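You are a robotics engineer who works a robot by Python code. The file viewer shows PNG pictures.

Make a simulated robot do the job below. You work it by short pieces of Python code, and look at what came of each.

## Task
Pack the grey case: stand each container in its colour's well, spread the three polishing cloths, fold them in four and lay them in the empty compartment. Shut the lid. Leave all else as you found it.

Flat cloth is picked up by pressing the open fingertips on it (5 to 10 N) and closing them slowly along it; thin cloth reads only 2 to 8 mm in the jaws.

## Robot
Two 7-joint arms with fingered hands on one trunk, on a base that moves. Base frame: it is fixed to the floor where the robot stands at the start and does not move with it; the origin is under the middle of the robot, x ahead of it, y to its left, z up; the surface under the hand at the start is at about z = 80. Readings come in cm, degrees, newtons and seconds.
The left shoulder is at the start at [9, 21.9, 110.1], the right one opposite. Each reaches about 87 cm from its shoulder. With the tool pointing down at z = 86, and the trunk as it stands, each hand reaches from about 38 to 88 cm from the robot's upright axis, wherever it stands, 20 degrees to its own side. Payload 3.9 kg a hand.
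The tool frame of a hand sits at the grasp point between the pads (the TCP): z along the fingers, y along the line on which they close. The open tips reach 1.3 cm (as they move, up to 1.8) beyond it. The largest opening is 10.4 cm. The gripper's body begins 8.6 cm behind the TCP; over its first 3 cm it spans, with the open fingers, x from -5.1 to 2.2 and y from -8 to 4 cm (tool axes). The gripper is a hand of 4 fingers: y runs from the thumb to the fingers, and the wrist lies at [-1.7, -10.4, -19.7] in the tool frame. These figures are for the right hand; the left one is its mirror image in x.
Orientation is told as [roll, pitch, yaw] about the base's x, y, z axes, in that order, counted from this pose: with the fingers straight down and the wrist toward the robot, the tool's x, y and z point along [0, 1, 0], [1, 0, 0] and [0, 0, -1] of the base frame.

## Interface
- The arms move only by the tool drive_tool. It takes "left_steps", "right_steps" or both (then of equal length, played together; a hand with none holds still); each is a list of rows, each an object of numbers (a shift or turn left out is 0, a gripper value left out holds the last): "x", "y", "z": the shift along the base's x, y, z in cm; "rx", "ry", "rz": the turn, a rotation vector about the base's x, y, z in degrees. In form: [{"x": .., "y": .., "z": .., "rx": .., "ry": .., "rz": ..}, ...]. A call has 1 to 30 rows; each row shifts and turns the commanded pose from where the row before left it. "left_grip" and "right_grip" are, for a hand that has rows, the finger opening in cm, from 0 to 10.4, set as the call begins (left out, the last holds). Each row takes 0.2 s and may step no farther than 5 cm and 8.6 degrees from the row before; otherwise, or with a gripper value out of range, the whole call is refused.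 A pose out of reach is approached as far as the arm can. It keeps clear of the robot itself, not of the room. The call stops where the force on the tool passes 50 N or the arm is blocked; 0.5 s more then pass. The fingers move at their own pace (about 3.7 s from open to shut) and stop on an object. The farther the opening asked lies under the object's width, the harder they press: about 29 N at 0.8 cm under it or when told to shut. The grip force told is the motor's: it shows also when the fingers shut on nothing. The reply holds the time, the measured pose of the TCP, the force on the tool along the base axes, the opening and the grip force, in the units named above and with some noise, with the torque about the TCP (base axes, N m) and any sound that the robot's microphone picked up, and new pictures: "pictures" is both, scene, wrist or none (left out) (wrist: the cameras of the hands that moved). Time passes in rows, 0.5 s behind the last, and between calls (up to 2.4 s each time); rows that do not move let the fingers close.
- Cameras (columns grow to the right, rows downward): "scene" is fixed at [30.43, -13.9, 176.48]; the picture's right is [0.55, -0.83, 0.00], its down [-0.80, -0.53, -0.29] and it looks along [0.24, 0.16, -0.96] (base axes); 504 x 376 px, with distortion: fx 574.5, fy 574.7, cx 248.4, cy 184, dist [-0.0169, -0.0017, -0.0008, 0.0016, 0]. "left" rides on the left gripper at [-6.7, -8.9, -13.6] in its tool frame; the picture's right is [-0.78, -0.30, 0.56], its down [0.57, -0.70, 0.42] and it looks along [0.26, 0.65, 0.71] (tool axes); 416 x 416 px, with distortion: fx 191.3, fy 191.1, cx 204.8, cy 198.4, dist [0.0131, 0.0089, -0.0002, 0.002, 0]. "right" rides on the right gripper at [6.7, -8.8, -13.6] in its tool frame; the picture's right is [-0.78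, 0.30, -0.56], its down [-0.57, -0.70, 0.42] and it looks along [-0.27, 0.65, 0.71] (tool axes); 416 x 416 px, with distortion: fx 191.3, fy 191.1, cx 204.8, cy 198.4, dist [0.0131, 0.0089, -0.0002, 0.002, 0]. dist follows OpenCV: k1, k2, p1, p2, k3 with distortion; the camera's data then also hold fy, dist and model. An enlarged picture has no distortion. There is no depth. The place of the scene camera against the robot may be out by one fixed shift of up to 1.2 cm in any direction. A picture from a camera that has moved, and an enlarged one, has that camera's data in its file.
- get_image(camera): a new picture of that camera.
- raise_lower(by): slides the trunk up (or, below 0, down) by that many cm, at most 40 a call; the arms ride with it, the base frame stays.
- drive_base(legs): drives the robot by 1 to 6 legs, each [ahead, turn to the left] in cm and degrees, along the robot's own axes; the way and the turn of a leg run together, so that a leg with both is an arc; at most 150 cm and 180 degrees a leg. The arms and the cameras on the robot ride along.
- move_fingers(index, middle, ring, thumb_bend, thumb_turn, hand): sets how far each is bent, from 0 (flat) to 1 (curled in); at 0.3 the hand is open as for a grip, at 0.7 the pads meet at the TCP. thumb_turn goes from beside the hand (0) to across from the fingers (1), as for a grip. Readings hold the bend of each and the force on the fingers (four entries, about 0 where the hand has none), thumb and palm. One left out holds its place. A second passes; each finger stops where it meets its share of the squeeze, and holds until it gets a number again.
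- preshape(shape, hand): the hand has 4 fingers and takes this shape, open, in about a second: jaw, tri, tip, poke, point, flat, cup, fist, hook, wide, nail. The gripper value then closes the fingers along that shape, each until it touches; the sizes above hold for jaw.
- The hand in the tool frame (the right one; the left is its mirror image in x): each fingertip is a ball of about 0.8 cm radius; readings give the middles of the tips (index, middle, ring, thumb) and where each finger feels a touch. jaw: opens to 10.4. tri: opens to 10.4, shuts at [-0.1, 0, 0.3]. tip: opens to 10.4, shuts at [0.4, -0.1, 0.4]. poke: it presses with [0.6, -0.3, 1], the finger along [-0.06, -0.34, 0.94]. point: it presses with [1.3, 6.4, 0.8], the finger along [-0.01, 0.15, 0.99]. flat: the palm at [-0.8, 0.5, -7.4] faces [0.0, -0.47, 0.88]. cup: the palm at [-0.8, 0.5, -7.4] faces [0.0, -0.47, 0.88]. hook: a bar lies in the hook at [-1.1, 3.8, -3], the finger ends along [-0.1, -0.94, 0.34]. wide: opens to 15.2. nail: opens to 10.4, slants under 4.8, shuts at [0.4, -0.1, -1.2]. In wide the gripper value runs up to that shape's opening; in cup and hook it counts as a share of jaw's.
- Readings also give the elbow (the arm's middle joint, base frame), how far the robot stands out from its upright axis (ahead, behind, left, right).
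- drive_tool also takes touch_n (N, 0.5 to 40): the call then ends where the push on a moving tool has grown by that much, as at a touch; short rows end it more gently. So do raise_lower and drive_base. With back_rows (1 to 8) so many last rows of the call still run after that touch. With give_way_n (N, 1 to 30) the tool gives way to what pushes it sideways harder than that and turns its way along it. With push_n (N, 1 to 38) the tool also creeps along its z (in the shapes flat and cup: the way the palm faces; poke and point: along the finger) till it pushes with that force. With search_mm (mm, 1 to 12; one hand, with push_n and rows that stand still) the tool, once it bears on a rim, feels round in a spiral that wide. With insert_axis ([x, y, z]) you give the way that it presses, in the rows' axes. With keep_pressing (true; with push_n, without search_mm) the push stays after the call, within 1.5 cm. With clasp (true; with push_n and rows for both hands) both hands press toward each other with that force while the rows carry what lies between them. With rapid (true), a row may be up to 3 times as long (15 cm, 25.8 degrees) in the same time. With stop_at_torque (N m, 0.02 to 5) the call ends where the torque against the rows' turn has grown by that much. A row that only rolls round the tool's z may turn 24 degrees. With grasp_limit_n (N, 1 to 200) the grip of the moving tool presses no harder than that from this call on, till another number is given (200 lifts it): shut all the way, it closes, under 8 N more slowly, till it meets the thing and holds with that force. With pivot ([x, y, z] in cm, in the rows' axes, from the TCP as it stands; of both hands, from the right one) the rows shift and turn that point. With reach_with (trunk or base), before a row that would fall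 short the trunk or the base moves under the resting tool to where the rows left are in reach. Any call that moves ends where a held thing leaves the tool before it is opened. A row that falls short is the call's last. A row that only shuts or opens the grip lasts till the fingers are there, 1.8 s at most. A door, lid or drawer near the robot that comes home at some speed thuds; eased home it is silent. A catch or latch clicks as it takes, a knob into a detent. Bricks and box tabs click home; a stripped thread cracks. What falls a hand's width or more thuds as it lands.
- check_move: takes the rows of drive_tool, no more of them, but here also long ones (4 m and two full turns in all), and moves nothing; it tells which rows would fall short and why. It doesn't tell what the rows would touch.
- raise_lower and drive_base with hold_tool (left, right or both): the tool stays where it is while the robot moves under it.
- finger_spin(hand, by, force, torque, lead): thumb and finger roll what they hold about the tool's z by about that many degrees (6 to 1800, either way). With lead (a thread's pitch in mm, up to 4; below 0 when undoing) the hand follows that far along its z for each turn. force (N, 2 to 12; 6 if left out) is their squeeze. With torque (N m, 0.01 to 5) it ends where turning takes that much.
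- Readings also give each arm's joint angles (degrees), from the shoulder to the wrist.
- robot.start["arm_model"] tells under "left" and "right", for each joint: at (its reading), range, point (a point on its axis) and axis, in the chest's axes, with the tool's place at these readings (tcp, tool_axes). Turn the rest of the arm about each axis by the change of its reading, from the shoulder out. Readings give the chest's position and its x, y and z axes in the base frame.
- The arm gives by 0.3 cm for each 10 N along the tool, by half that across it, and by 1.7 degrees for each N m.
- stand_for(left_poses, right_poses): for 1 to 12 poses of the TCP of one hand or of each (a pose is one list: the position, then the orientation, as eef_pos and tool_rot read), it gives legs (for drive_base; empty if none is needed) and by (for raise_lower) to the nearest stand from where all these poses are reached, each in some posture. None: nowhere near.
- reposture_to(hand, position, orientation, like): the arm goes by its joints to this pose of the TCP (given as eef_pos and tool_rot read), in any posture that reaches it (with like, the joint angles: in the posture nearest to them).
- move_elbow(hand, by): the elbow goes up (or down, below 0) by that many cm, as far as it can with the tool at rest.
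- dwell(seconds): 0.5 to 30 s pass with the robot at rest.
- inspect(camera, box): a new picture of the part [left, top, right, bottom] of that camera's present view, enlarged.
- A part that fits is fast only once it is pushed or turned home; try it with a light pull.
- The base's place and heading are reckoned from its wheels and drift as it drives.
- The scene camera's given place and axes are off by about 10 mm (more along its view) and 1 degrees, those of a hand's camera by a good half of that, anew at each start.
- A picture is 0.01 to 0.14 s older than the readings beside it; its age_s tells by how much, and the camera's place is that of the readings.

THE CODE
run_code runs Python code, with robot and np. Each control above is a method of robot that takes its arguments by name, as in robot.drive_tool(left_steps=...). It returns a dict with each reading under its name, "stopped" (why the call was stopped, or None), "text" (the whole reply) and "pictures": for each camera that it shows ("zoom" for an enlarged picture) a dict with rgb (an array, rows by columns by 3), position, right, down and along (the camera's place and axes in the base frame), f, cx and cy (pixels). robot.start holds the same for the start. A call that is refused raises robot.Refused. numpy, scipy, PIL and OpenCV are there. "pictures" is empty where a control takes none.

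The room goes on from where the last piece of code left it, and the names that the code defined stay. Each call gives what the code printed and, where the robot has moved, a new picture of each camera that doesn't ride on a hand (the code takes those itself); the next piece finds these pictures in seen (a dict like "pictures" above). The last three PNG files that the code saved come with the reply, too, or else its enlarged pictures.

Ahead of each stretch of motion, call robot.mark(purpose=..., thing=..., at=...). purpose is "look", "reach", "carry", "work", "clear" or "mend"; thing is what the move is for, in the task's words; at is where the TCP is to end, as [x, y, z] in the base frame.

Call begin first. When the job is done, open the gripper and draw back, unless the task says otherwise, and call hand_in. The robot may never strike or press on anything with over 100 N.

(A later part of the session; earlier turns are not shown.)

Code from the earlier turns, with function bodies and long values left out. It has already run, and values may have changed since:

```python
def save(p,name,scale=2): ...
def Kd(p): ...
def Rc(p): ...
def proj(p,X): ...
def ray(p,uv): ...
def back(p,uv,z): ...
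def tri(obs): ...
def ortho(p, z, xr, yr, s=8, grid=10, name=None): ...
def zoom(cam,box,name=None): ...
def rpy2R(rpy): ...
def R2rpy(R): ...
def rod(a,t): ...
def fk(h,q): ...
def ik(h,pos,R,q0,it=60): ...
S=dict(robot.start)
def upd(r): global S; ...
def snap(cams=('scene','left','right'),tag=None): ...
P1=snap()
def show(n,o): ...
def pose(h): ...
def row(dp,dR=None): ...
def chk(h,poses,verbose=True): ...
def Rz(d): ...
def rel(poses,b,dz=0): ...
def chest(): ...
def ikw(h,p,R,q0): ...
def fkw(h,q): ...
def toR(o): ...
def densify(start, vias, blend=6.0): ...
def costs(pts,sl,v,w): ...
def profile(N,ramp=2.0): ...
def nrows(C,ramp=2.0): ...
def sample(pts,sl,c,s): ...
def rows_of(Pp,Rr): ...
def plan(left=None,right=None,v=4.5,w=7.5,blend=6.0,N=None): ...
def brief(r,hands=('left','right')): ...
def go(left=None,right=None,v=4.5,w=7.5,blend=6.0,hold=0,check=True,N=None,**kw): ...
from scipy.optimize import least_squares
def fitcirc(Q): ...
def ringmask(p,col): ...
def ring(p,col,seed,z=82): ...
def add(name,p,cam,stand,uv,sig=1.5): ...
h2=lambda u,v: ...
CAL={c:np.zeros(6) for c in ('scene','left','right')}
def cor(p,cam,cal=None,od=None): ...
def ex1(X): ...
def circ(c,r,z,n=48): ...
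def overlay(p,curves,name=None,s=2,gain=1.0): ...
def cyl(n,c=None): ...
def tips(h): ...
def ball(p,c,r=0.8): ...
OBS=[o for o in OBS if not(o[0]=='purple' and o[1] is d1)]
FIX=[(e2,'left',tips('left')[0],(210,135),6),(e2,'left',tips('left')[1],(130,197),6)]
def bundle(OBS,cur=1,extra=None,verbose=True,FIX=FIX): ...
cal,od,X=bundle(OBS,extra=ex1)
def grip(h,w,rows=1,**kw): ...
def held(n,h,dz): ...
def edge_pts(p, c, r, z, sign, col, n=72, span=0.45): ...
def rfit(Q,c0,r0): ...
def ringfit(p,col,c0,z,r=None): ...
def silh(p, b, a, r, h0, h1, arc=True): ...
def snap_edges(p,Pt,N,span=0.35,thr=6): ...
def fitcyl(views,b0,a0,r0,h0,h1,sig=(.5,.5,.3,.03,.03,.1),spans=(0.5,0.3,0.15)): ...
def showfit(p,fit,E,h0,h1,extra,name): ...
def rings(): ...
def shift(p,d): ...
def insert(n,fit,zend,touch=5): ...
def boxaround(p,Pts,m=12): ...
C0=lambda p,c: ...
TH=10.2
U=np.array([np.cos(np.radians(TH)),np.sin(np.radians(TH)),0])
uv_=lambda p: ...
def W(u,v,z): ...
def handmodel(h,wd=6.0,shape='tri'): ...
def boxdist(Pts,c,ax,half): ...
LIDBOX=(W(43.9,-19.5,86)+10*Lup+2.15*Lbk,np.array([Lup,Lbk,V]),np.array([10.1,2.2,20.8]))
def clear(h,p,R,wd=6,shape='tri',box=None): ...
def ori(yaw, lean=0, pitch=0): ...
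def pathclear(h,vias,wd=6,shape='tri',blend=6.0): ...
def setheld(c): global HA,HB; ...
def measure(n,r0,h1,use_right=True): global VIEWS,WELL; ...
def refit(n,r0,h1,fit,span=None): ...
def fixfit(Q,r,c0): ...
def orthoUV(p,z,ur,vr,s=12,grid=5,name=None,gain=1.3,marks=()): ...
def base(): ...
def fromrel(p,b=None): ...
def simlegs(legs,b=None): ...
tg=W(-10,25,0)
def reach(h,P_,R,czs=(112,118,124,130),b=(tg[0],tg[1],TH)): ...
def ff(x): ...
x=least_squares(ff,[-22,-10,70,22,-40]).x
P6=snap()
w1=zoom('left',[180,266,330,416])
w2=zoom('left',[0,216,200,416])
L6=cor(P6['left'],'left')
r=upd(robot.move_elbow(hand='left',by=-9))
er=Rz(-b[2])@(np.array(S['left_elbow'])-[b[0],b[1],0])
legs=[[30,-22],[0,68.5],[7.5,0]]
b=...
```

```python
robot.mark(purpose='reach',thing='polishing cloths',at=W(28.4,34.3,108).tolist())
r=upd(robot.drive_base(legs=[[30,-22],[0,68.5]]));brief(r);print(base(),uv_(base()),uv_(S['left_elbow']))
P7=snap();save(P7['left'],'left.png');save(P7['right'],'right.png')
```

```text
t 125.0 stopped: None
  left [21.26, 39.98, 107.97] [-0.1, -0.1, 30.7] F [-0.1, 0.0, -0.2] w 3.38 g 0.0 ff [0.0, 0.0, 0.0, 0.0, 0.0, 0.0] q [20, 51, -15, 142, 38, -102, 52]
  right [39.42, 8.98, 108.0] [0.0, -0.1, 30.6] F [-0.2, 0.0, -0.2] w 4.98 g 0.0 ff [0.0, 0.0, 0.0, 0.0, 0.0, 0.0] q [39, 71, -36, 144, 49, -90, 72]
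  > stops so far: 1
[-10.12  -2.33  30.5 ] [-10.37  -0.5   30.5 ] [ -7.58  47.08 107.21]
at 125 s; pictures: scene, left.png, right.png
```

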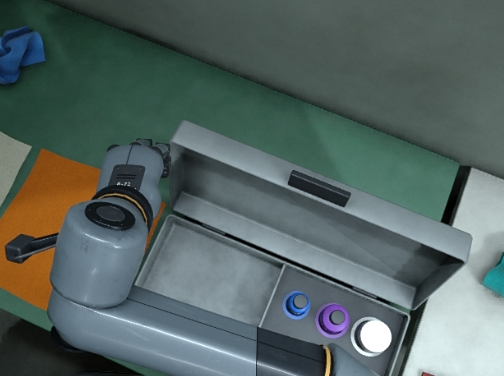

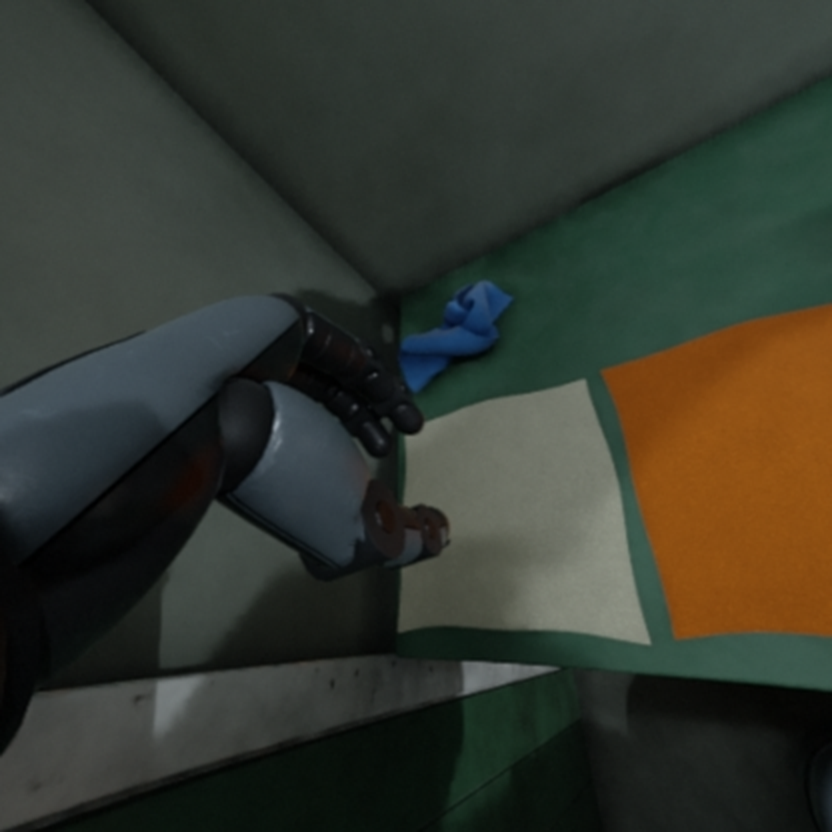

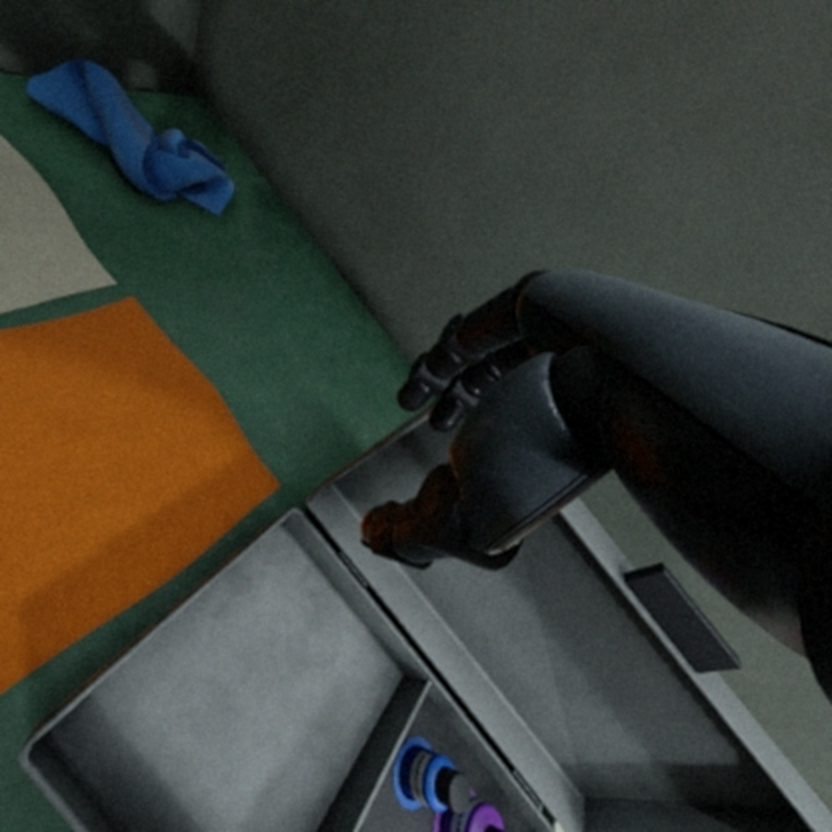

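```python
k1=zoom('left',[180,120,320,260],'z1.png');k2=zoom('right',[0,20,150,170],'z2.png');k3=zoom('left',[256,170,416,330],'z3.png');k4=zoom('right',[50,130,190,270])
overlay(k1,[],'z1.png',gain=1.8);overlay(k2,[],'z2.png',gain=1.8);overlay(k4,[],'z3.png',gain=1.5)
```

```text
at 125 s; pictures: z1.png, z2.png, z3.png
```

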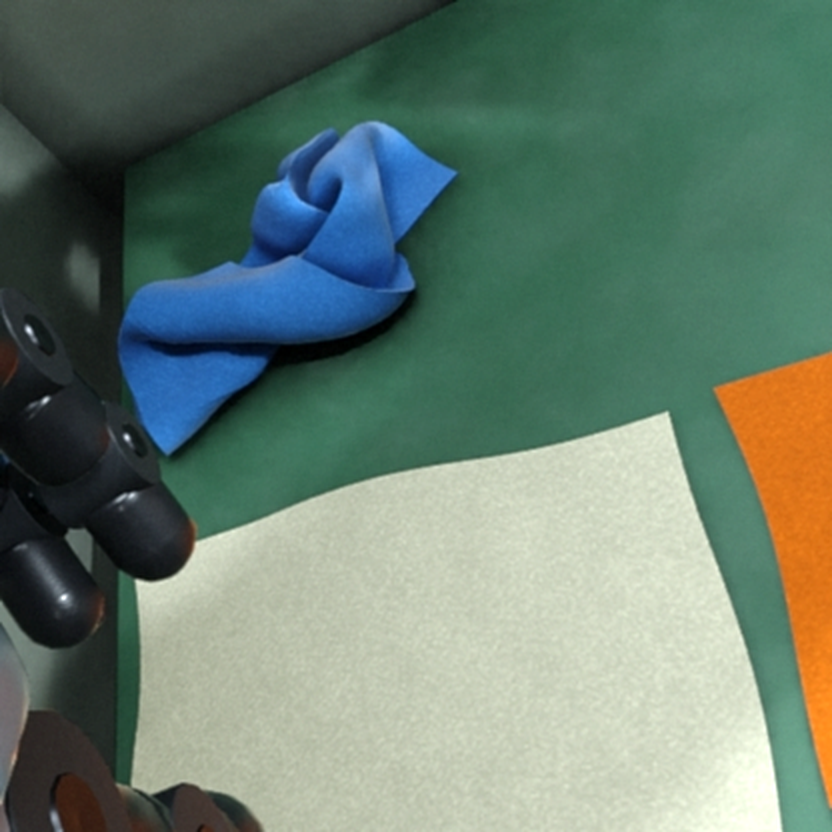

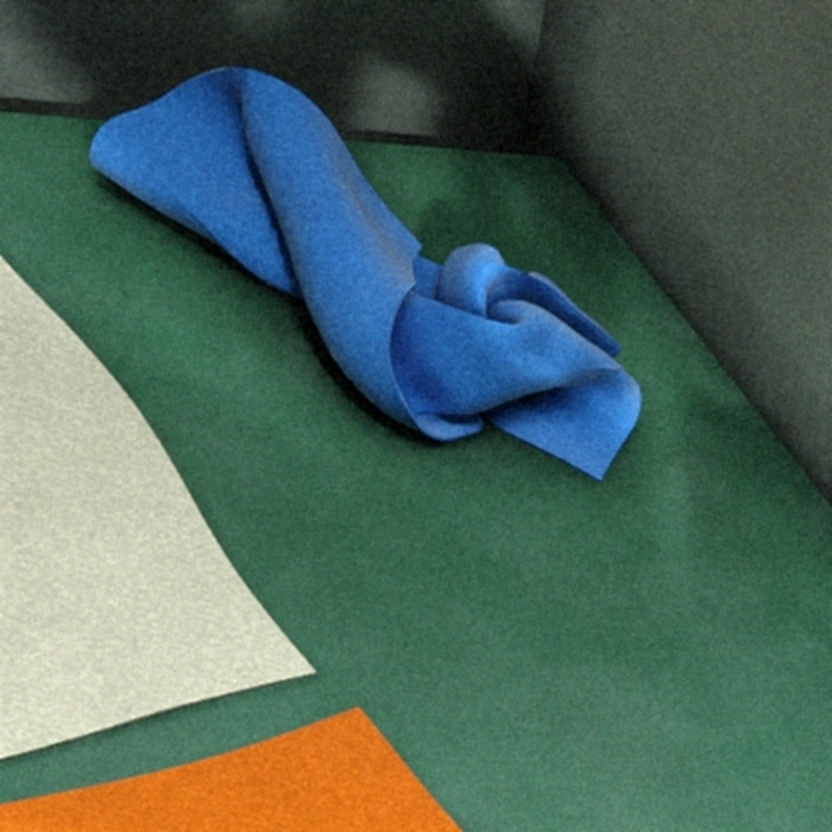

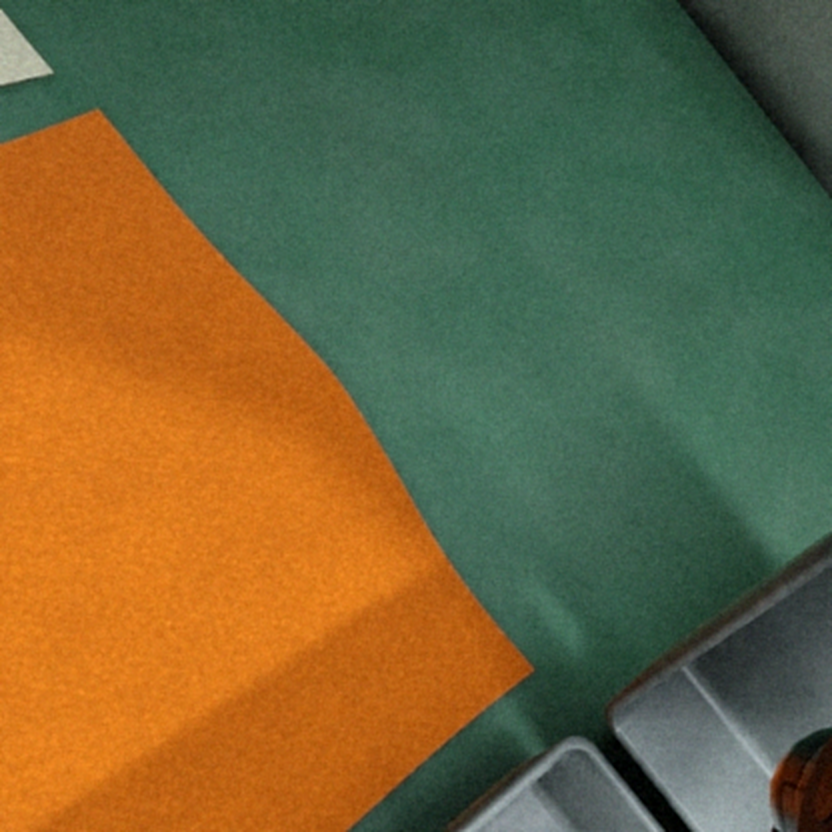

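```python
X['or_nr']=back(cor(P1['scene'],'scene'),h2(193,679),80.15)[0]
for n,p,c,px in [('bl_c',k1,'left',(458,173)),('wh_fr',k1,'left',(668,410)),('or_fl',k1,'left',(714,386)),('bl_c',k2,'right',(601,481)),('wh_fr',k2,'right',(316,673)),('or_fl',k2,'right',(359,707)),('or_fl',k4,'right',(100,108)),('or_fr',k4,'right',(534,670))]:
    q=back(cor(p,c),h2(*px),80.15)[0];print(n,c,np.round(q-X[n],2),uv_(q))
show('A',[(cor(k1,'left'),h2(458,173)),(cor(k2,'right'),h2(601,481))])
show('wfr',[(cor(k1,'left'),h2(668,410)),(cor(k2,'right'),h2(316,673))])
show('c2',[(cor(k1,'left'),h2(233,261)),(cor(k2,'right'),h2(421,245))])
show('c3',[(cor(k1,'left'),h2(168,456)),(cor(k2,'right'),h2(92,160))])
L7=cor(P7['left'],'left')
print([uv_(back(L7,h2(*px),80.15)[0]) for px in [(651,644),(675,638),(400,632),(398,655),(402,294)]])
# wall plane from the corner line
for z in (100,120): print(uv_(back(L7,h2(85,0),z)[0]))
for px in [(85,0),(240,160),(380,292)]:
    v=ray(L7,h2(*px))[0];o=L7['position'];t=(73.5-o@U)/(v@U);print('corner line',uv_(o+t*v))
```

```text
bl_c left [ 0.65  0.22 -0.03] [62.52 36.47 80.15]
wh_fr left [ 0.57  0.25 -0.01] [46.47 30.34 80.15]
or_fl left [ 0.58  0.19 -0.01] [46.9  28.58 80.15]
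bl_c right [ 0.44  1.7  -0.03] [62.58 37.96 80.15]
wh_fr right [ 0.17  1.52 -0.01] [46.3  31.66 80.15]
or_fl right [ 0.19  1.47 -0.01] [46.75 29.9  80.15]
or_fl right [ 0.24  1.51 -0.01] [46.8  29.93 80.15]
or_fr right [ 0.24  1.09 -0.03] [46.24  4.69 80.15]
A [53.19 46.11 82.43] [0.17 0.17]
wfr [39.24 37.7  82.33] [0.1 0.1]
c2 [50.02 56.61 84.35] [0.2 0.2]
c3 [40.2  59.28 83.65] [0.27 0.27]
[array([21.21, 31.12, 80.15]), array([21.67, 29.35, 80.15]), array([21.7 , 55.78, 80.15]), array([19.57, 56.01, 80.15]), array([75.03, 56.28, 80.15])]
[-144.47  -79.99  100.  ]
[ 11.11  19.22 120.  ]
corner line [ 73.5   59.   128.02]
corner line [ 73.5   59.36 111.65]
corner line [73.5  58.39 83.95]
at 125 s; pictures: none, as the robot has not moved
```

```python
e4=zoom('right',[170,150,250,230])
T_=tips('right');print(proj(e4,T_),proj(cor(e4,'right'),T_))
overlay(e4,[ball(e4,c) for c in T_],'z1.png',gain=3.5)
e5=zoom('left',[160,170,240,250]);T2=tips('left');overlay(cor(e5,'left'),[ball(e5,c) for c in T2],'z2.png',gain=2.5)
```

```text
[[193.04160451 292.17157408]
 [274.04875418 343.64287417]
 [364.71465782 391.19623352]
 [121.93119651 632.8186097 ]] [[203.96006467 255.95173337]
 [285.79357468 309.78565123]
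 [377.60405668 359.03021797]
 [132.52844363 595.44167081]]
at 125 s; pictures: z1.png, z2.png
```

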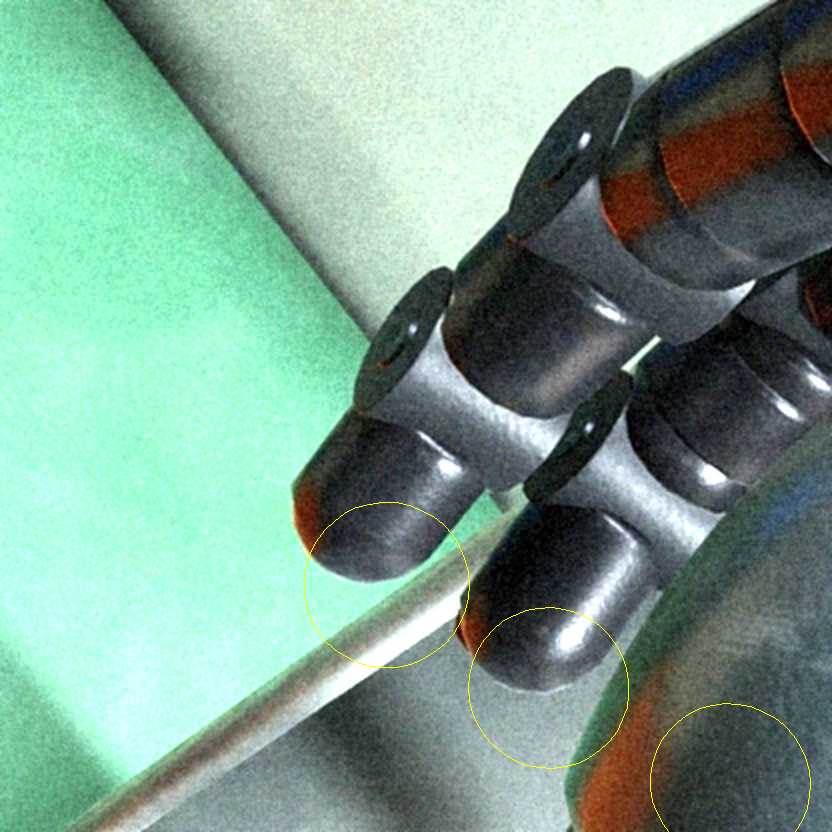

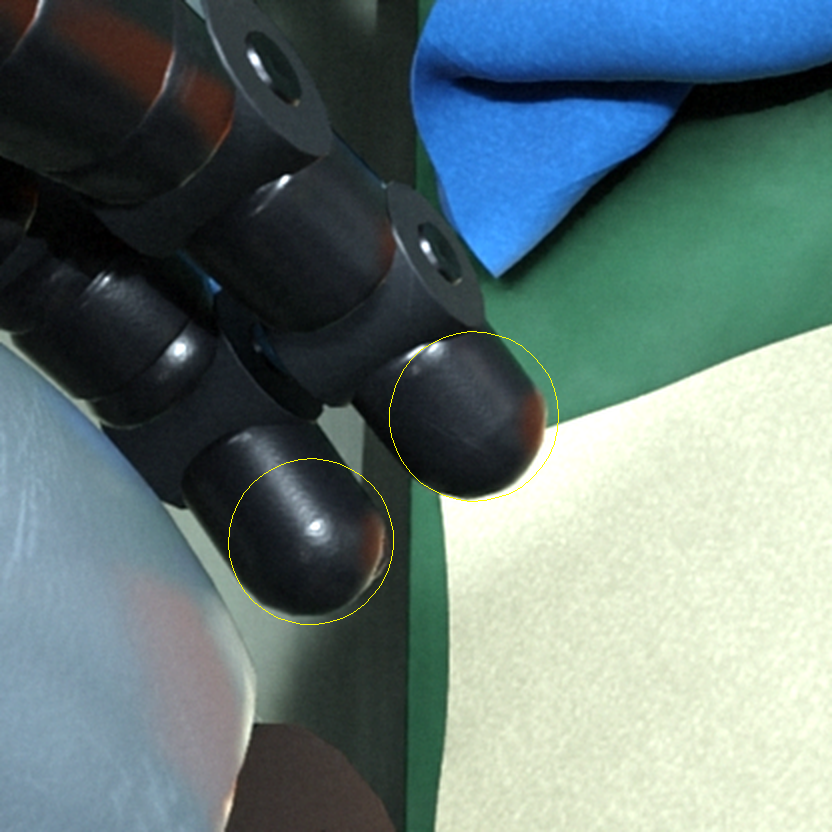

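```python
FIX+= [(e4,'right',T_[0],(186,249),6),(e4,'right',T_[1],(269,305),6),(e5,'left',T2[0],(232,208),6),(e5,'left',T2[1],(152,267),6)]
for n,p,c,px in [('bl_c',k1,'left',(458,173)),('wh_fr',k1,'left',(668,410)),('or_fl',k1,'left',(714,386)),('bl_c',k2,'right',(601,481)),('wh_fr',k2,'right',(316,673)),('or_fl',k2,'right',(359,707)),('or_fr',k4,'right',(534,670)),
   ('or_nl',P7['left'],'left',(675,638)),('wh_nr',P7['left'],'left',(651,644))]: add(n,p,c,2,h2(*px))
for n,px in [('or_nl',(469,669)),('wh_nr',(461,691)),('or_fr',(445,372)),('or_nr',(608,463))]: add(n,P6['left'],'left',3,h2(*px))
add('or_nr',P1['scene'],'scene',1,h2(193,679))
add('or_fr',P6['right'],'right',3,h2(86,138))
def ex2(X):
    zs=[X[n][2] for n in X if n.startswith('ring_')];zt=[X[n][2] for n in ('or_fr','or_fl','wh_fr','bl_c','or_nl','or_nr','wh_nr')]
    return list((np.array(zs)-np.mean(zs))/0.05)+list((np.array(zt)-np.mean(zt))/0.08)+[(X['tab_r'][2]+0.15-np.mean(zt))/0.2,(np.mean(zs)-np.mean(zt)-2.75)/0.15]
X1=dict(X);CAL1=dict(CAL)
cal,od,X2=bundle(OBS,cur=2,extra=ex2,FIX=FIX)
```

```text
scene [-0.14 -0.73  0.08 -0.15  0.4   0.02]
left [ 0.2  -0.06  0.09 -0.24 -0.7  -0.11]
right [ 0.1   0.65  0.55 -0.6   0.02 -0.49]
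odo {0: array([0.64799729, 0.42575478, 0.18890131]), 1: array([ 0.38121455,  0.57557351, -0.14229442]), 3: array([-0.04256308,  0.33582216, -0.41771897])}
view [ 45. -25. 135.] [-0.03 -0.01 -0.04  0.06 -0.03  0.05]
view [ 26. -34. 135.] [ 0.   -0.11  0.07  0.22  0.04  0.03]
view [ 38.  -4. 138.] [-0.01 -0.07  0.08  0.03 -0.02 -0.03]
view [ 29. -54. 126.] [-0.11  0.01 -0.18  0.05 -0.36  0.02]
view [ 50.   7. 123.] [-0.01 -0.08 -0.07  0.01  0.01 -0.07]
view [ 30.  24. 122.] [ 0.02 -0.07 -0.    0.14  0.01  0.08]
view [ 50.   7. 138.] [-0.02  0.01  0.02  0.01 -0.01 -0.05]
view [ 45. -25. 120.] [-0.01  0.01  0.03 -0.04  0.02  0.06]
view [ 35.  37. 110.] [-0.03  0.07 -0.06 -0.04 -0.01  0.03]
view [ 17.  30. 122.] [-0.07  0.07  0.01 -0.11 -0.12  0.01]
view [ 28.  10. 122.] [ 0.03  0.14  0.08 -0.2   0.11 -0.09]
view [  6.  13. 122.] [-0.08  0.01  0.02 -0.05 -0.11  0.03]
view [ -1.  -8. 122.] [-0.    0.1   0.06 -0.21  0.06 -0.12]
bl_c [54.83 47.16 80.23] [0.33 0.32 0.32]
blue [51.91 13.72 87.97] [0.31 0.25 0.36]
green [46.42 29.49 87.26] [0.28 0.24 0.29]
or_fl [40.89 36.62 80.24] [0.27 0.25 0.32]
or_fr [44.83 12.07 80.26] [0.29 0.22 0.32]
or_nl [15.96 32.7  80.23] [0.23 0.26 0.32]
or_nr [19.96  8.28 80.22] [0.29 0.25 0.32]
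purple [42.69 44.6  87.76] [0.31 0.33 0.5 ]
red [56.26 33.84 87.66] [0.31 0.27 0.31]
ring_blue [ 42.13 -16.02  82.92] [0.36 0.25 0.33]
ring_green [ 35.53 -30.12  82.93] [0.41 0.26 0.32]
ring_purple [ 43.2  -22.08  82.92] [0.38 0.25 0.32]
ring_white [ 44.32 -28.36  82.93] [0.41 0.26 0.32]
sock [ 44.66 -38.37  80.91] [0.45 0.29 0.39]
sock2 [ 39.24 -39.91  81.14] [0.46 0.29 0.37]
tab_r [ 79.56 -27.26  80.11] [0.51 0.36 0.37]
wh_fr [40.15 38.23 80.24] [0.27 0.25 0.32]
wh_nr [15.15 34.42 80.24] [0.23 0.26 0.32]
white [53.59 39.66 85.54] [0.31 0.28 0.34]
wtab [ 79.91 -29.18  80.35] [0.54 0.38 0.55]
yellow [60.54 19.63 84.05] [0.33 0.27 0.38]
at 125 s; pictures: none, as the robot has not moved
```

```python
CAL.update(cal);X.update(X2);ZT=80.1
LIDBOX=(LIDBOX[0]+np.array([0.4,0.45,0]),LIDBOX[1],LIDBOX[2])
def o_(yaw,lean=0,pitch=0): return ori(TH+yaw,lean,pitch)
def st_():
    print('L',uv_(S['left_eef_pos']),'elbow',uv_(S['left_elbow']),'| R',uv_(S['right_eef_pos']),'elbow',uv_(S['right_elbow']),'chest',round(S['chest position'][2],1))
robot.mark(purpose='reach',thing='blue polishing cloth',at=W(62.8,39,81.5).tolist())
lv=[(W(49,34,97),o_(0))];rv=[(W(37,10,103),o_(40))]
pathclear('right',rv,5,'jaw')
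go(left=lv,right=rv,left_grip=4.2);st_()
```

```text
lid clearance (np.float64(4.31), [-3.4, 3.3, 0.4], [39.4, 9.0, 108.0])
t 126.9 stopped: None
  left [42.23, 42.08, 97.02] [0.2, 0.0, 10.1] F [-0.5, 0.0, -0.3] w 3.91 g 0.1 ff [0.0, 0.0, 0.1, 0.0, 0.1, 0.0] q [43, 35, -37, 93, 38, -71, 26]
  right [34.63, 16.37, 102.98] [-0.1, 0.0, 49.9] F [-0.1, -0.1, 0.2] w 4.98 g 0.2 ff [0.0, 0.0, 0.1, 0.0, 0.0, 0.0] q [43, 59, -50, 139, 40, -82, 61]
  > left joints allow a turn about the tool's z of: [90.0, -120.0]
  > right joints allow a turn about the tool's z of: [100.0, -240.0]
  > stops so far: 1
L [49.01 33.94 97.02] elbow [  5.17  42.34 108.21] | R [ 36.98   9.98 102.98] elbow [ 28.78 -32.   114.31] chest 123.6
at 127 s; pictures: scene
```

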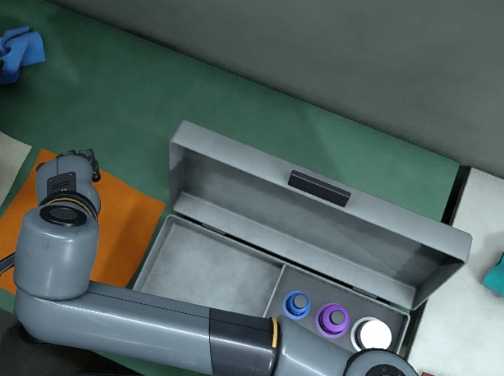

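```python
r=upd(robot.drive_base(legs=[[10,0]]));print(r['stopped'],base(),uv_(base()));st_()
if not r['stopped']:
    go(left=[(W(62.5,38.5,91),o_(0),3),(W(62.7,38.8,85.5),o_(0))],v=3);st_()
    f1=zoom('left',[150,160,330,340]);F1=cor(f1,'left')
    overlay(F1,[X['bl_c'][None]]+[circ(t,0.8,80.3) for t in tips('left')[[0,1,3]]],'z1.png',gain=1.7)
    P8=snap();save(P8['right'],'right.png');print(S['left_fingertips'])
```

```text
None [-1.46  2.68 30.6 ] [-0.96  2.9  30.6 ]
L [58.07 37.24 97.09] elbow [ 14.33  45.67 108.09] | R [ 46.06  13.22 103.04] elbow [ 37.9  -28.77 114.32] chest 123.6
t 130.3 stopped: None
  left [54.89, 49.27, 85.4] [0.1, 0.0, 10.3] F [-0.5, -0.1, -0.2] w 3.91 g 0.0 ff [0.0, 0.1, 0.1, 0.0, 0.0, 0.0] q [45, 25, -43, 67, 36, -53, 19]
  > left joints allow a turn about the tool's z of: [40.0, -80.0]
  > stops so far: 1
L [62.75 38.77 85.4 ] elbow [ 17.22  41.51 106.8 ] | R [ 46.14  13.22 102.96] elbow [ 37.9  -28.77 114.32] chest 123.5
[[-0.95, 2.85, 0.45], [1.09, 2.95, 0.41], [3.05, -0.69, -5.33], [0.03, -2.88, 0.33]]
at 130 s; pictures: scene, z1.png, right.png
```

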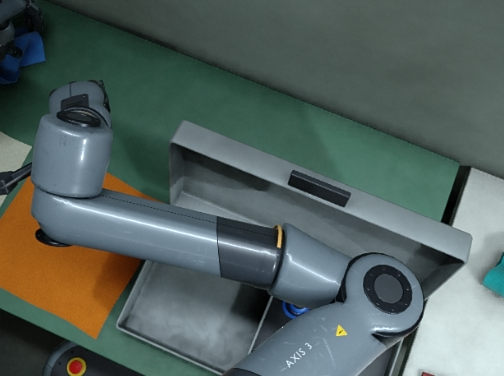

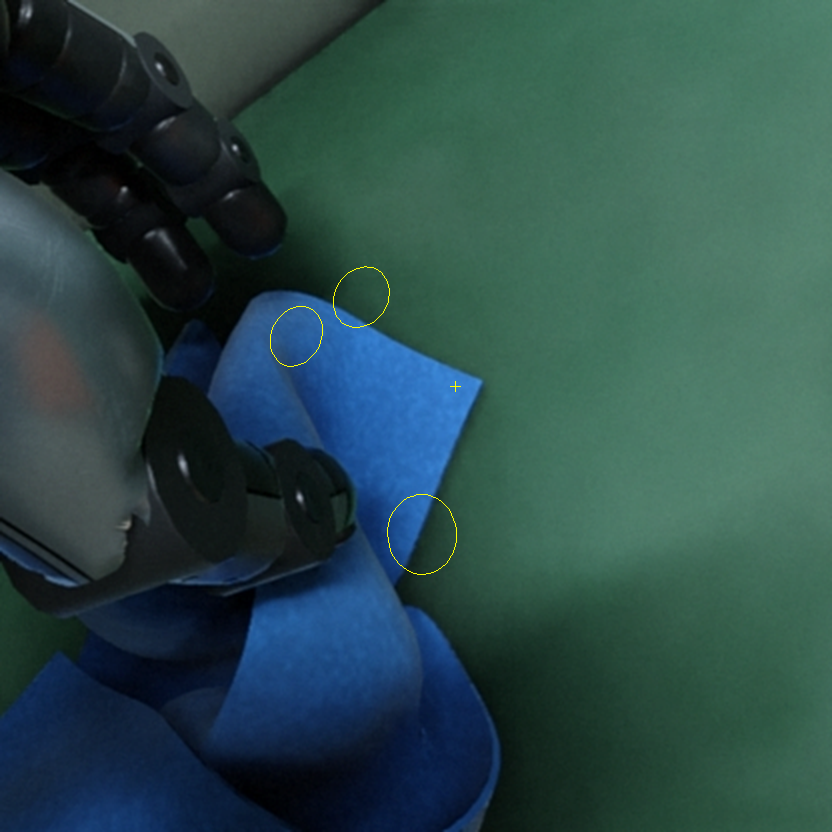

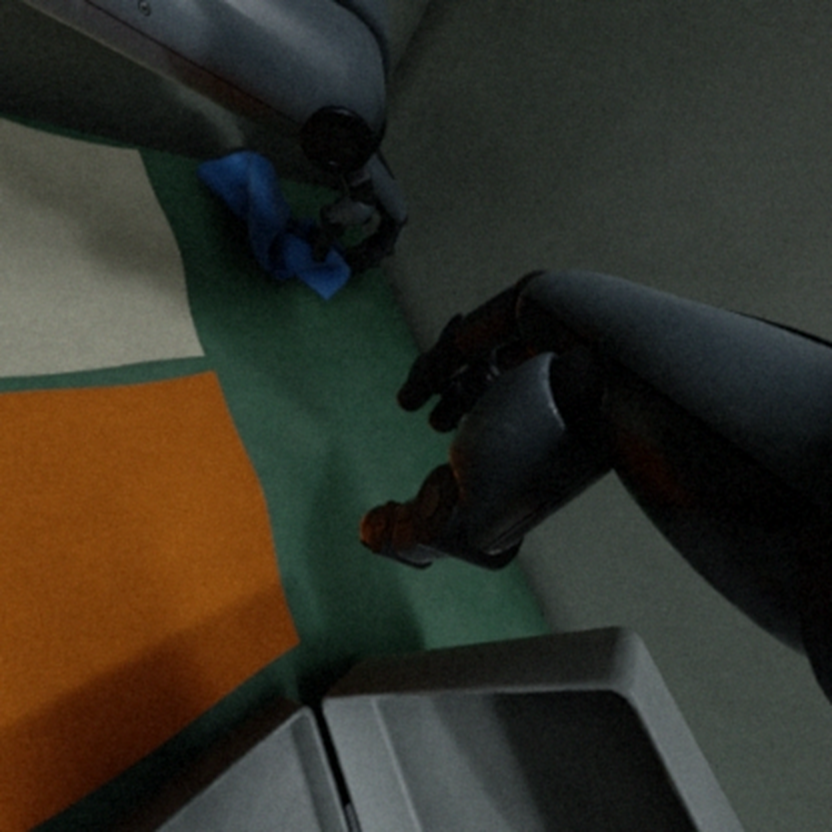

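```python
print(uv_(back(F1,h2(483,380),80.2)[0]))
def press(hands,zmin=80.6,touch=4):
    st={}
    n=max(int(np.ceil((pose(h)[0][2]-zmin)/0.35)) for h in hands)
    for h in hands: st[h+'_steps']=[{'z':float((zmin-pose(h)[0][2])/n)}]*n
    r=upd(robot.drive_tool(**st,touch_n=touch));brief(r,hands);return r
go(left=[(W(62.5,38.55,82.4),o_(0))],v=2,left_grip=3.4)
r=press(['left'])
r=upd(robot.drive_tool(left_steps=[{'x':0.0}]*4,push_n=7));brief(r,['left'])
f1=zoom('left',[150,160,330,340]);overlay(f1,[],'z1.png',gain=1.7)
```

```text
[62.13 36.08 80.2 ]
t 131.1 stopped: None
  left [54.76, 49.04, 82.47] [0.1, -0.1, 10.3] F [-0.2, -0.1, -0.4] w 3.04 g 5.2 ff [0.1, 0.0, 0.1, 0.0, 0.1, 0.0] q [44, 23, -44, 63, 36, -49, 19]
  > left joints allow a turn about the tool's z of: [40.0, -80.0]
  > stops so far: 1
t 132.8 stopped: stopped in row 6 (left hand): the force on the tool changed by as much as was asked; the commanded pose now lies on the row's line, as far along as the tool got
  left [54.78, 49.01, 81.53] [0.1, -0.1, 10.3] F [-0.3, -0.2, 0.3] w 2.32 g 0.5 ff [0.1, 0.0, 0.0, 0.0, 0.0, 0.0] q [44, 22, -44, 61, 35, -48, 19]
  > left joints allow a turn about the tool's z of: [40.0, -70.0]
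  > stops so far: 1
  > stopped in row 6 (left hand): the force on the tool changed by as much as was asked; the commanded pose now lies on the row's line, as far along as the tool got
t 133.8 stopped: None
  left [54.75, 49.02, 81.49] [0.2, -0.1, 10.3] F [-0.7, -0.8, 6.7] w 2.2 g 1.0 ff [0.2, 0.1, 0.1, 0.1, 1.8, 0.0] q [44, 22, -44, 61, 35, -48, 18]
  > left joints allow a turn about the tool's z of: [40.0, -70.0]
  > stops so far: 1
at 134 s; pictures: scene, z1.png
```

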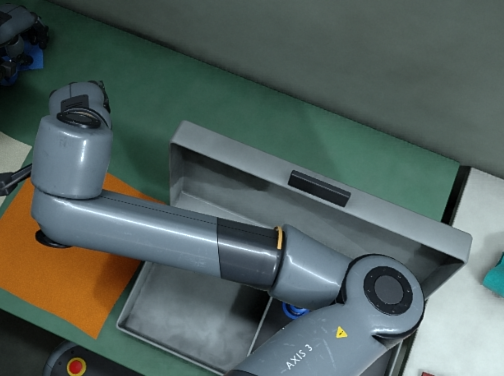

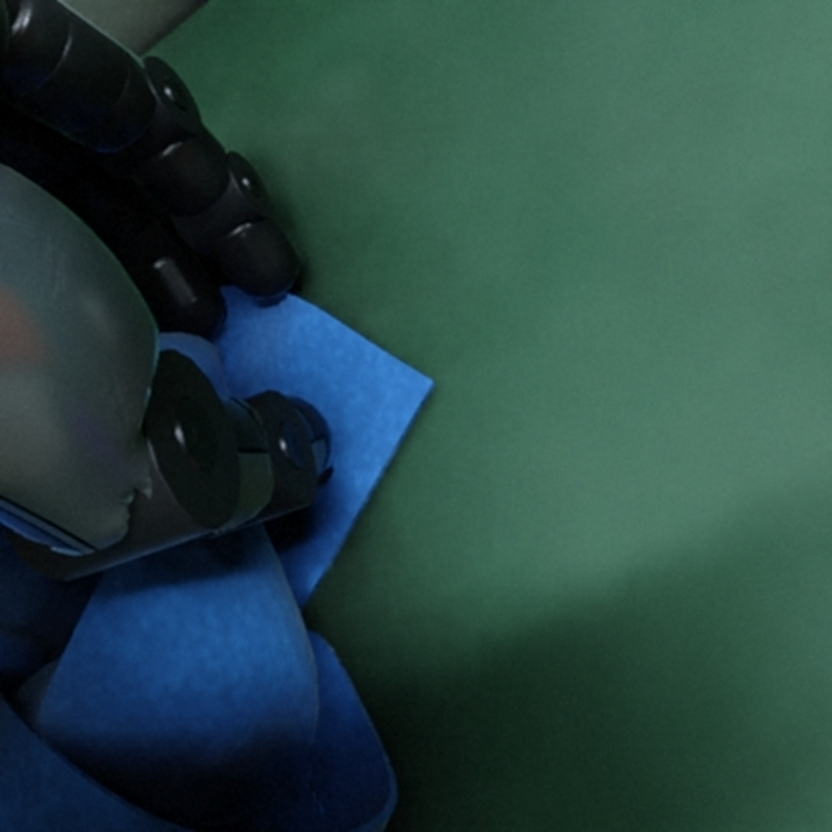

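```python
robot.mark(purpose='work',thing='blue polishing cloth',at=S['left_eef_pos'])
r=upd(robot.drive_tool(left_steps=[{'x':0.0}]*8,push_n=7,left_grip=0,grasp_limit_n=200));brief(r,['left']);print(r['left_fingertips'])
f1=zoom('left',[170,190,280,300]);overlay(f1,[],'z1.png',gain=1.7)
f2=zoom('right',[130,95,205,170]);overlay(f2,[],'z2.png',gain=2.2)
```

```text
t 136.4 stopped: None
  left [54.72, 49.07, 81.39] [-0.2, -0.2, 10.2] F [-2.3, 0.0, 7.3] w 0.34 g 29.4 ff [0.0, 0.0, 0.1, 0.0, 0.0, 0.0] q [44, 22, -44, 60, 36, -47, 18]
  > left joints allow a turn about the tool's z of: [40.0, -70.0]
  > stops so far: 1
[[-0.74, 0.8, 0.31], [1.06, 0.43, 0.1], [2.97, -0.48, -6.38], [-0.1, 0.27, -0.31]]
at 136 s; pictures: scene, z1.png, z2.png
```

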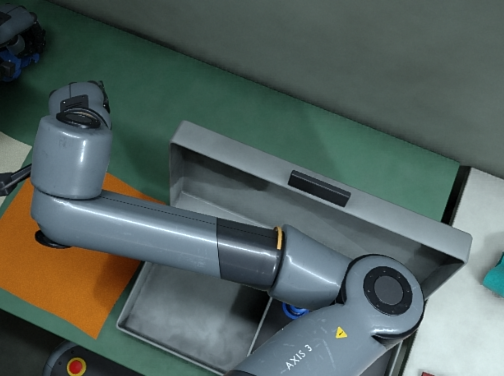

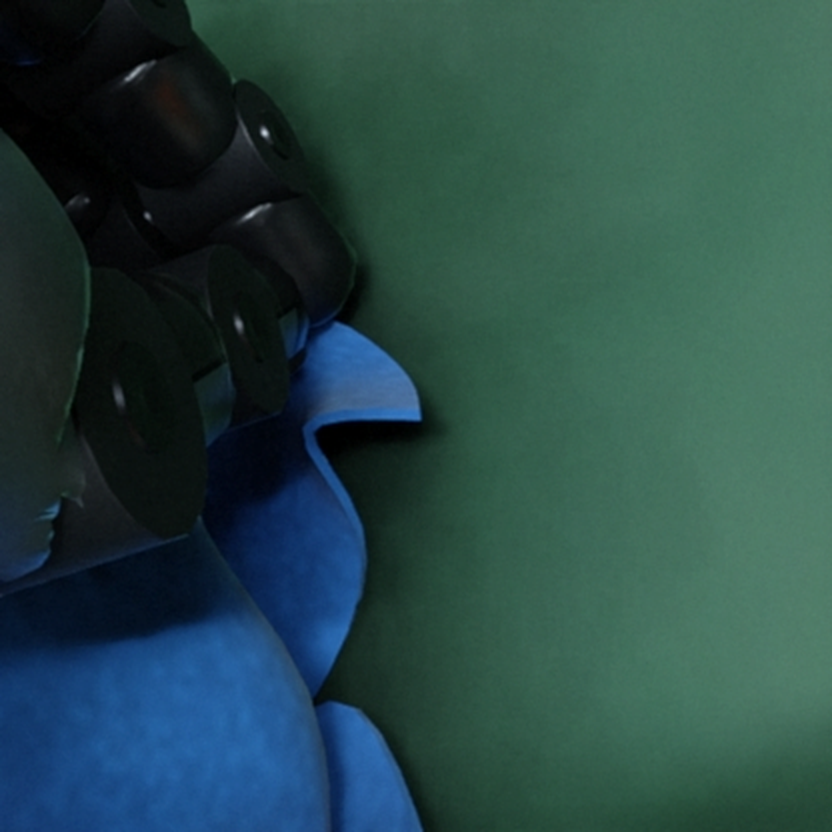

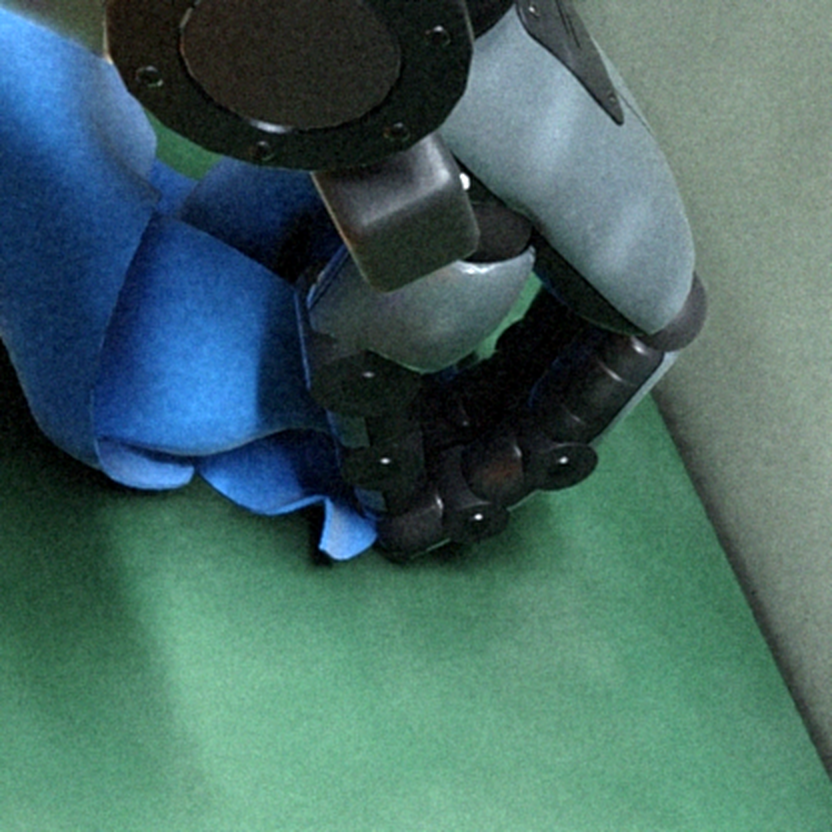

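```python
p,R=pose('left')
go(left=[(p+[0,0,4],R,2),(W(61,36,92),R)],v=2.5);st_()
f1=zoom('left',[130,160,380,410]);overlay(f1,[],'z1.png',gain=1.5)
f2=zoom('right',[80,40,230,190]);overlay(f2,[],'z2.png',gain=2.0)
```

```text
t 137.7 stopped: stopped in row 5 (left hand): the held thing left the tool; the commanded pose is now the measured one
  left [54.12, 47.54, 88.5] [0.0, 0.0, 10.3] F [0.0, -0.3, 0.0] w 0.08 g 29.1 ff [0.1, 0.0, 0.0, 0.0, 0.1, 0.0] q [44, 27, -41, 75, 35, -59, 22]
  > left joints allow a turn about the tool's z of: [60.0, -90.0]
  > stops so far: 1
  > stopped in row 5 (left hand): the held thing left the tool; the commanded pose is now the measured one
L [61.68 37.2  88.5 ] elbow [ 16.42  42.14 106.5 ] | R [ 46.11  13.2  103.01] elbow [ 37.9  -28.77 114.32] chest 123.6
at 138 s; pictures: scene, z1.png, z2.png
```

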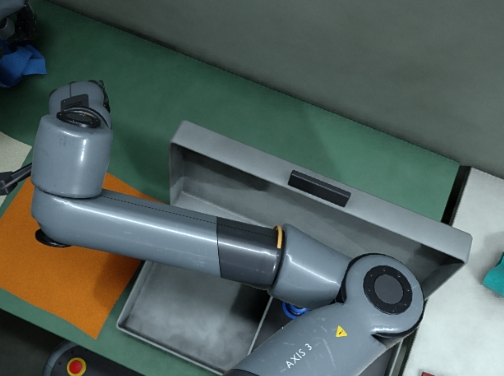

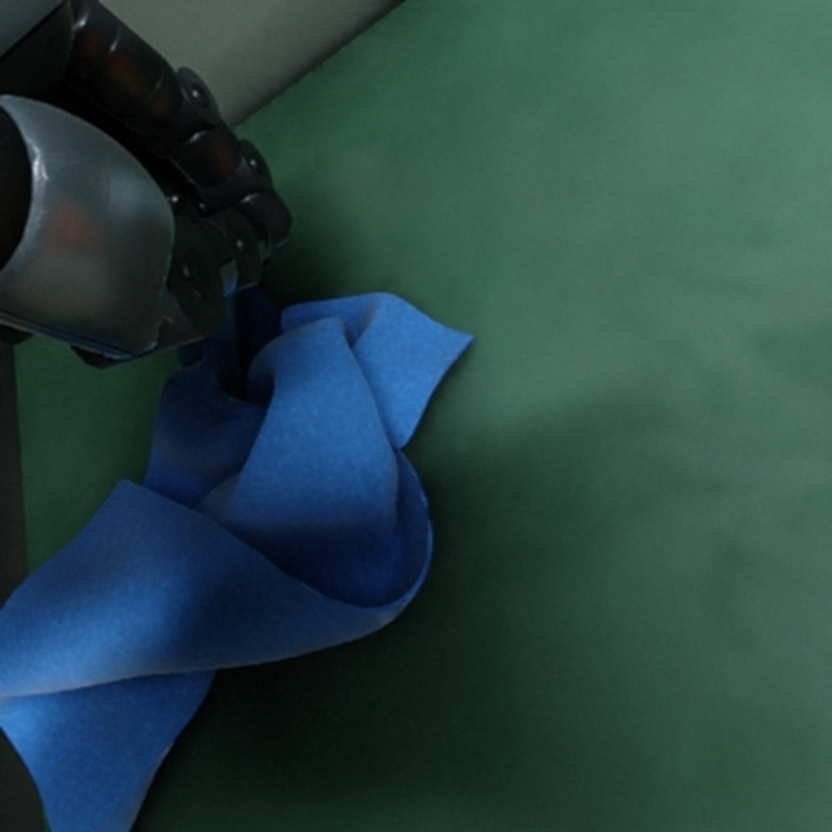

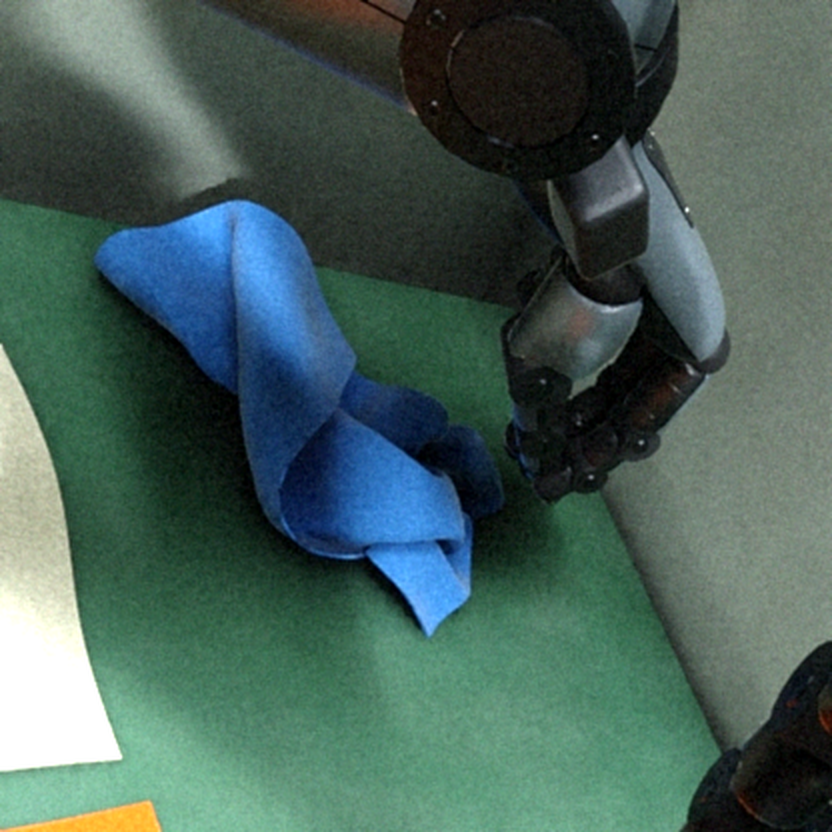

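```python
print(S['text'])
f1=zoom('left',[160,180,260,280]);overlay(f1,[],'z1.png',gain=3)
f2=zoom('right',[150,90,220,160]);overlay(f2,[],'z2.png',gain=3.5)
```

```text
time: 137.7
left_eef_pos: [54.12, 47.54, 88.5]
left_tool_rot: [0.0, 0.0, 10.3]
left_ft_force: [0.0, -0.3, 0.0]
left_wrist_torque: [0.04, 0.02, 0.0]
left_width: 0.08
left_finger_force: 29.1
left_shape: tri
left_bend: [0.69, 0.73, 1.0, 0.77, 1.0]
left_finger forces: [0.1, 0.0, 0.0, 0.0, 0.1, 0.0]
left_fingertips: [[-0.85, 0.96, 0.43], [1.09, 0.15, -0.01], [2.97, -0.48, -6.38], [-0.06, 0.59, -0.21]]
left_joint angles: [43.7, 26.8, -40.9, 75.4, 34.7, -59.0, 22.3]
left_elbow: [8.7, 44.38, 106.5]
right_eef_pos: [43.04, 21.16, 103.01]
right_tool_rot: [-0.1, 0.0, 49.9]
right_ft_force: [0.2, 0.0, -0.1]
right_wrist_torque: [0.01, 0.02, 0.01]
right_width: 4.98
right_finger_force: 0.1
right_shape: jaw
right_bend: [0.51, 0.5, 0.51, 0.51, 1.0]
right_finger forces: [0.1, 0.1, 0.0, 0.0, 0.1, 0.0]
right_fingertips: [[0.94, 3.16, 0.39], [-1.1, 3.32, 0.39], [-3.19, 3.36, -0.03], [0.01, -3.34, 0.27]]
right_joint angles: [43.1, 58.6, -50.3, 138.9, 40.0, -82.1, 61.2]
right_elbow: [42.39, -21.6, 114.32]
left joints allow a turn about the tool's z of: [60.0, -90.0]
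trunk travel left (down, up): [-68.8, 25.2]
robot x, y, heading: [-1.47, 2.68, 30.6]
stands out: [76.0, 24.0, 39.0, 51.0]
chest position: [-1.71, 2.78, 123.56]
chest axes: [[0.8624, 0.5063, 0.0003], [-0.5063, 0.8624, 0.0001], [-0.0002, -0.0003, 1.0]]
stops so far: 1
stopped in row 5 (left hand): the held thing left the tool; the commanded pose is now the measured one
at 138 s; pictures: z1.png, z2.png
```

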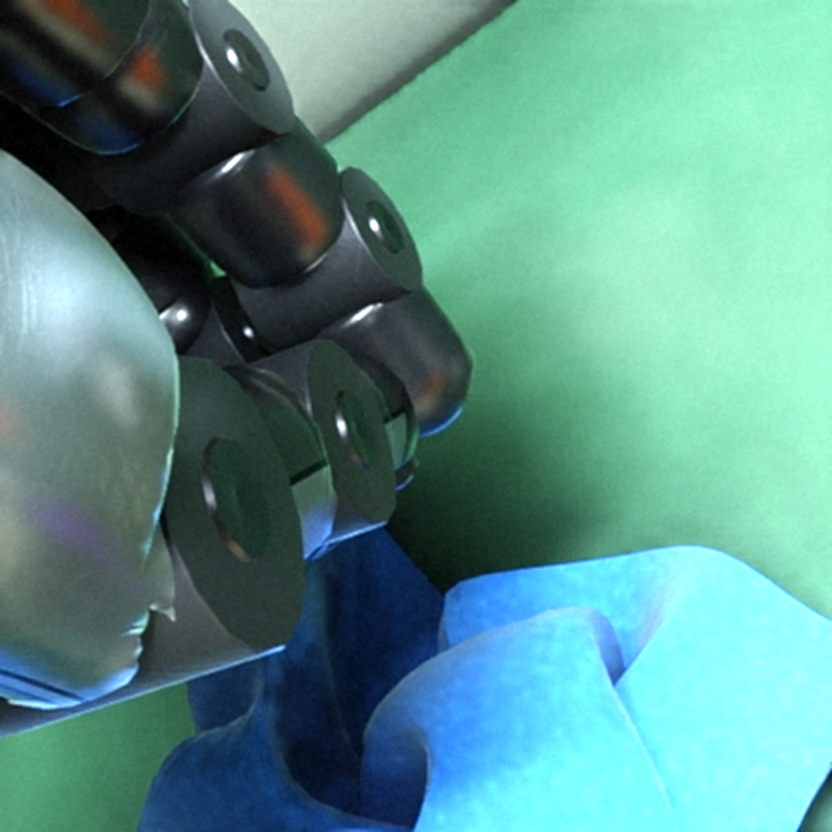

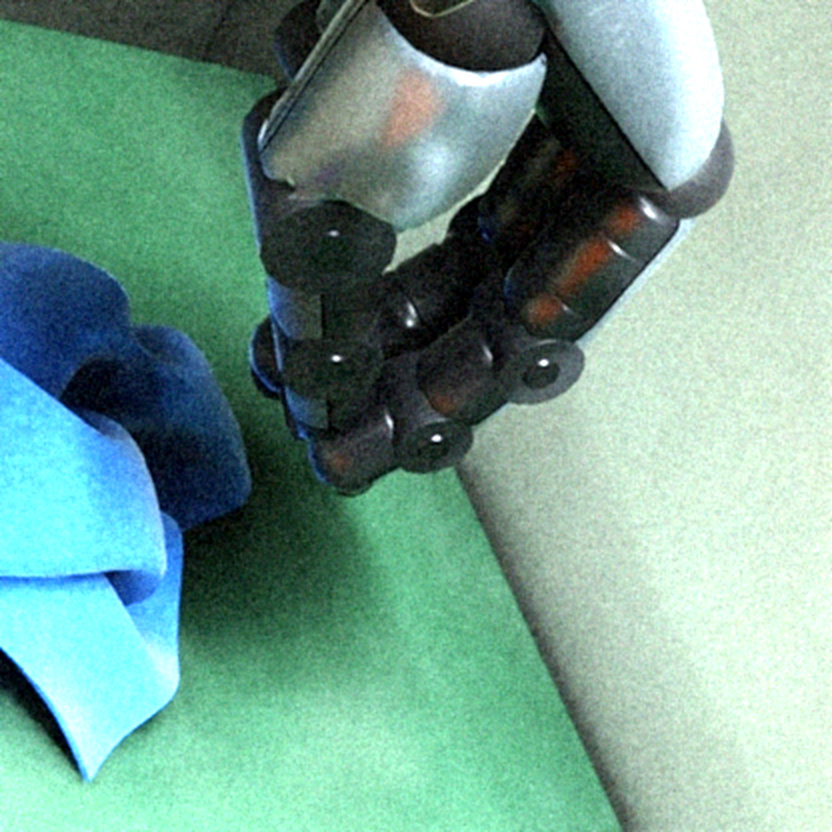

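```python
f1=zoom('left',[180,200,330,350]);F1=cor(f1,'left')
orthoUV(F1,80.4,(52,72),(30,50),s=40,grid=2,name='o1.png',gain=1.8)
f2=zoom('right',[115,95,195,175]);F2=cor(f2,'right');overlay(f2,[],'z2.png',gain=2.2);overlay(f1,[],'z1.png',gain=1.8)
```

```text
at 138 s; pictures: o1.png, z2.png, z1.png
```

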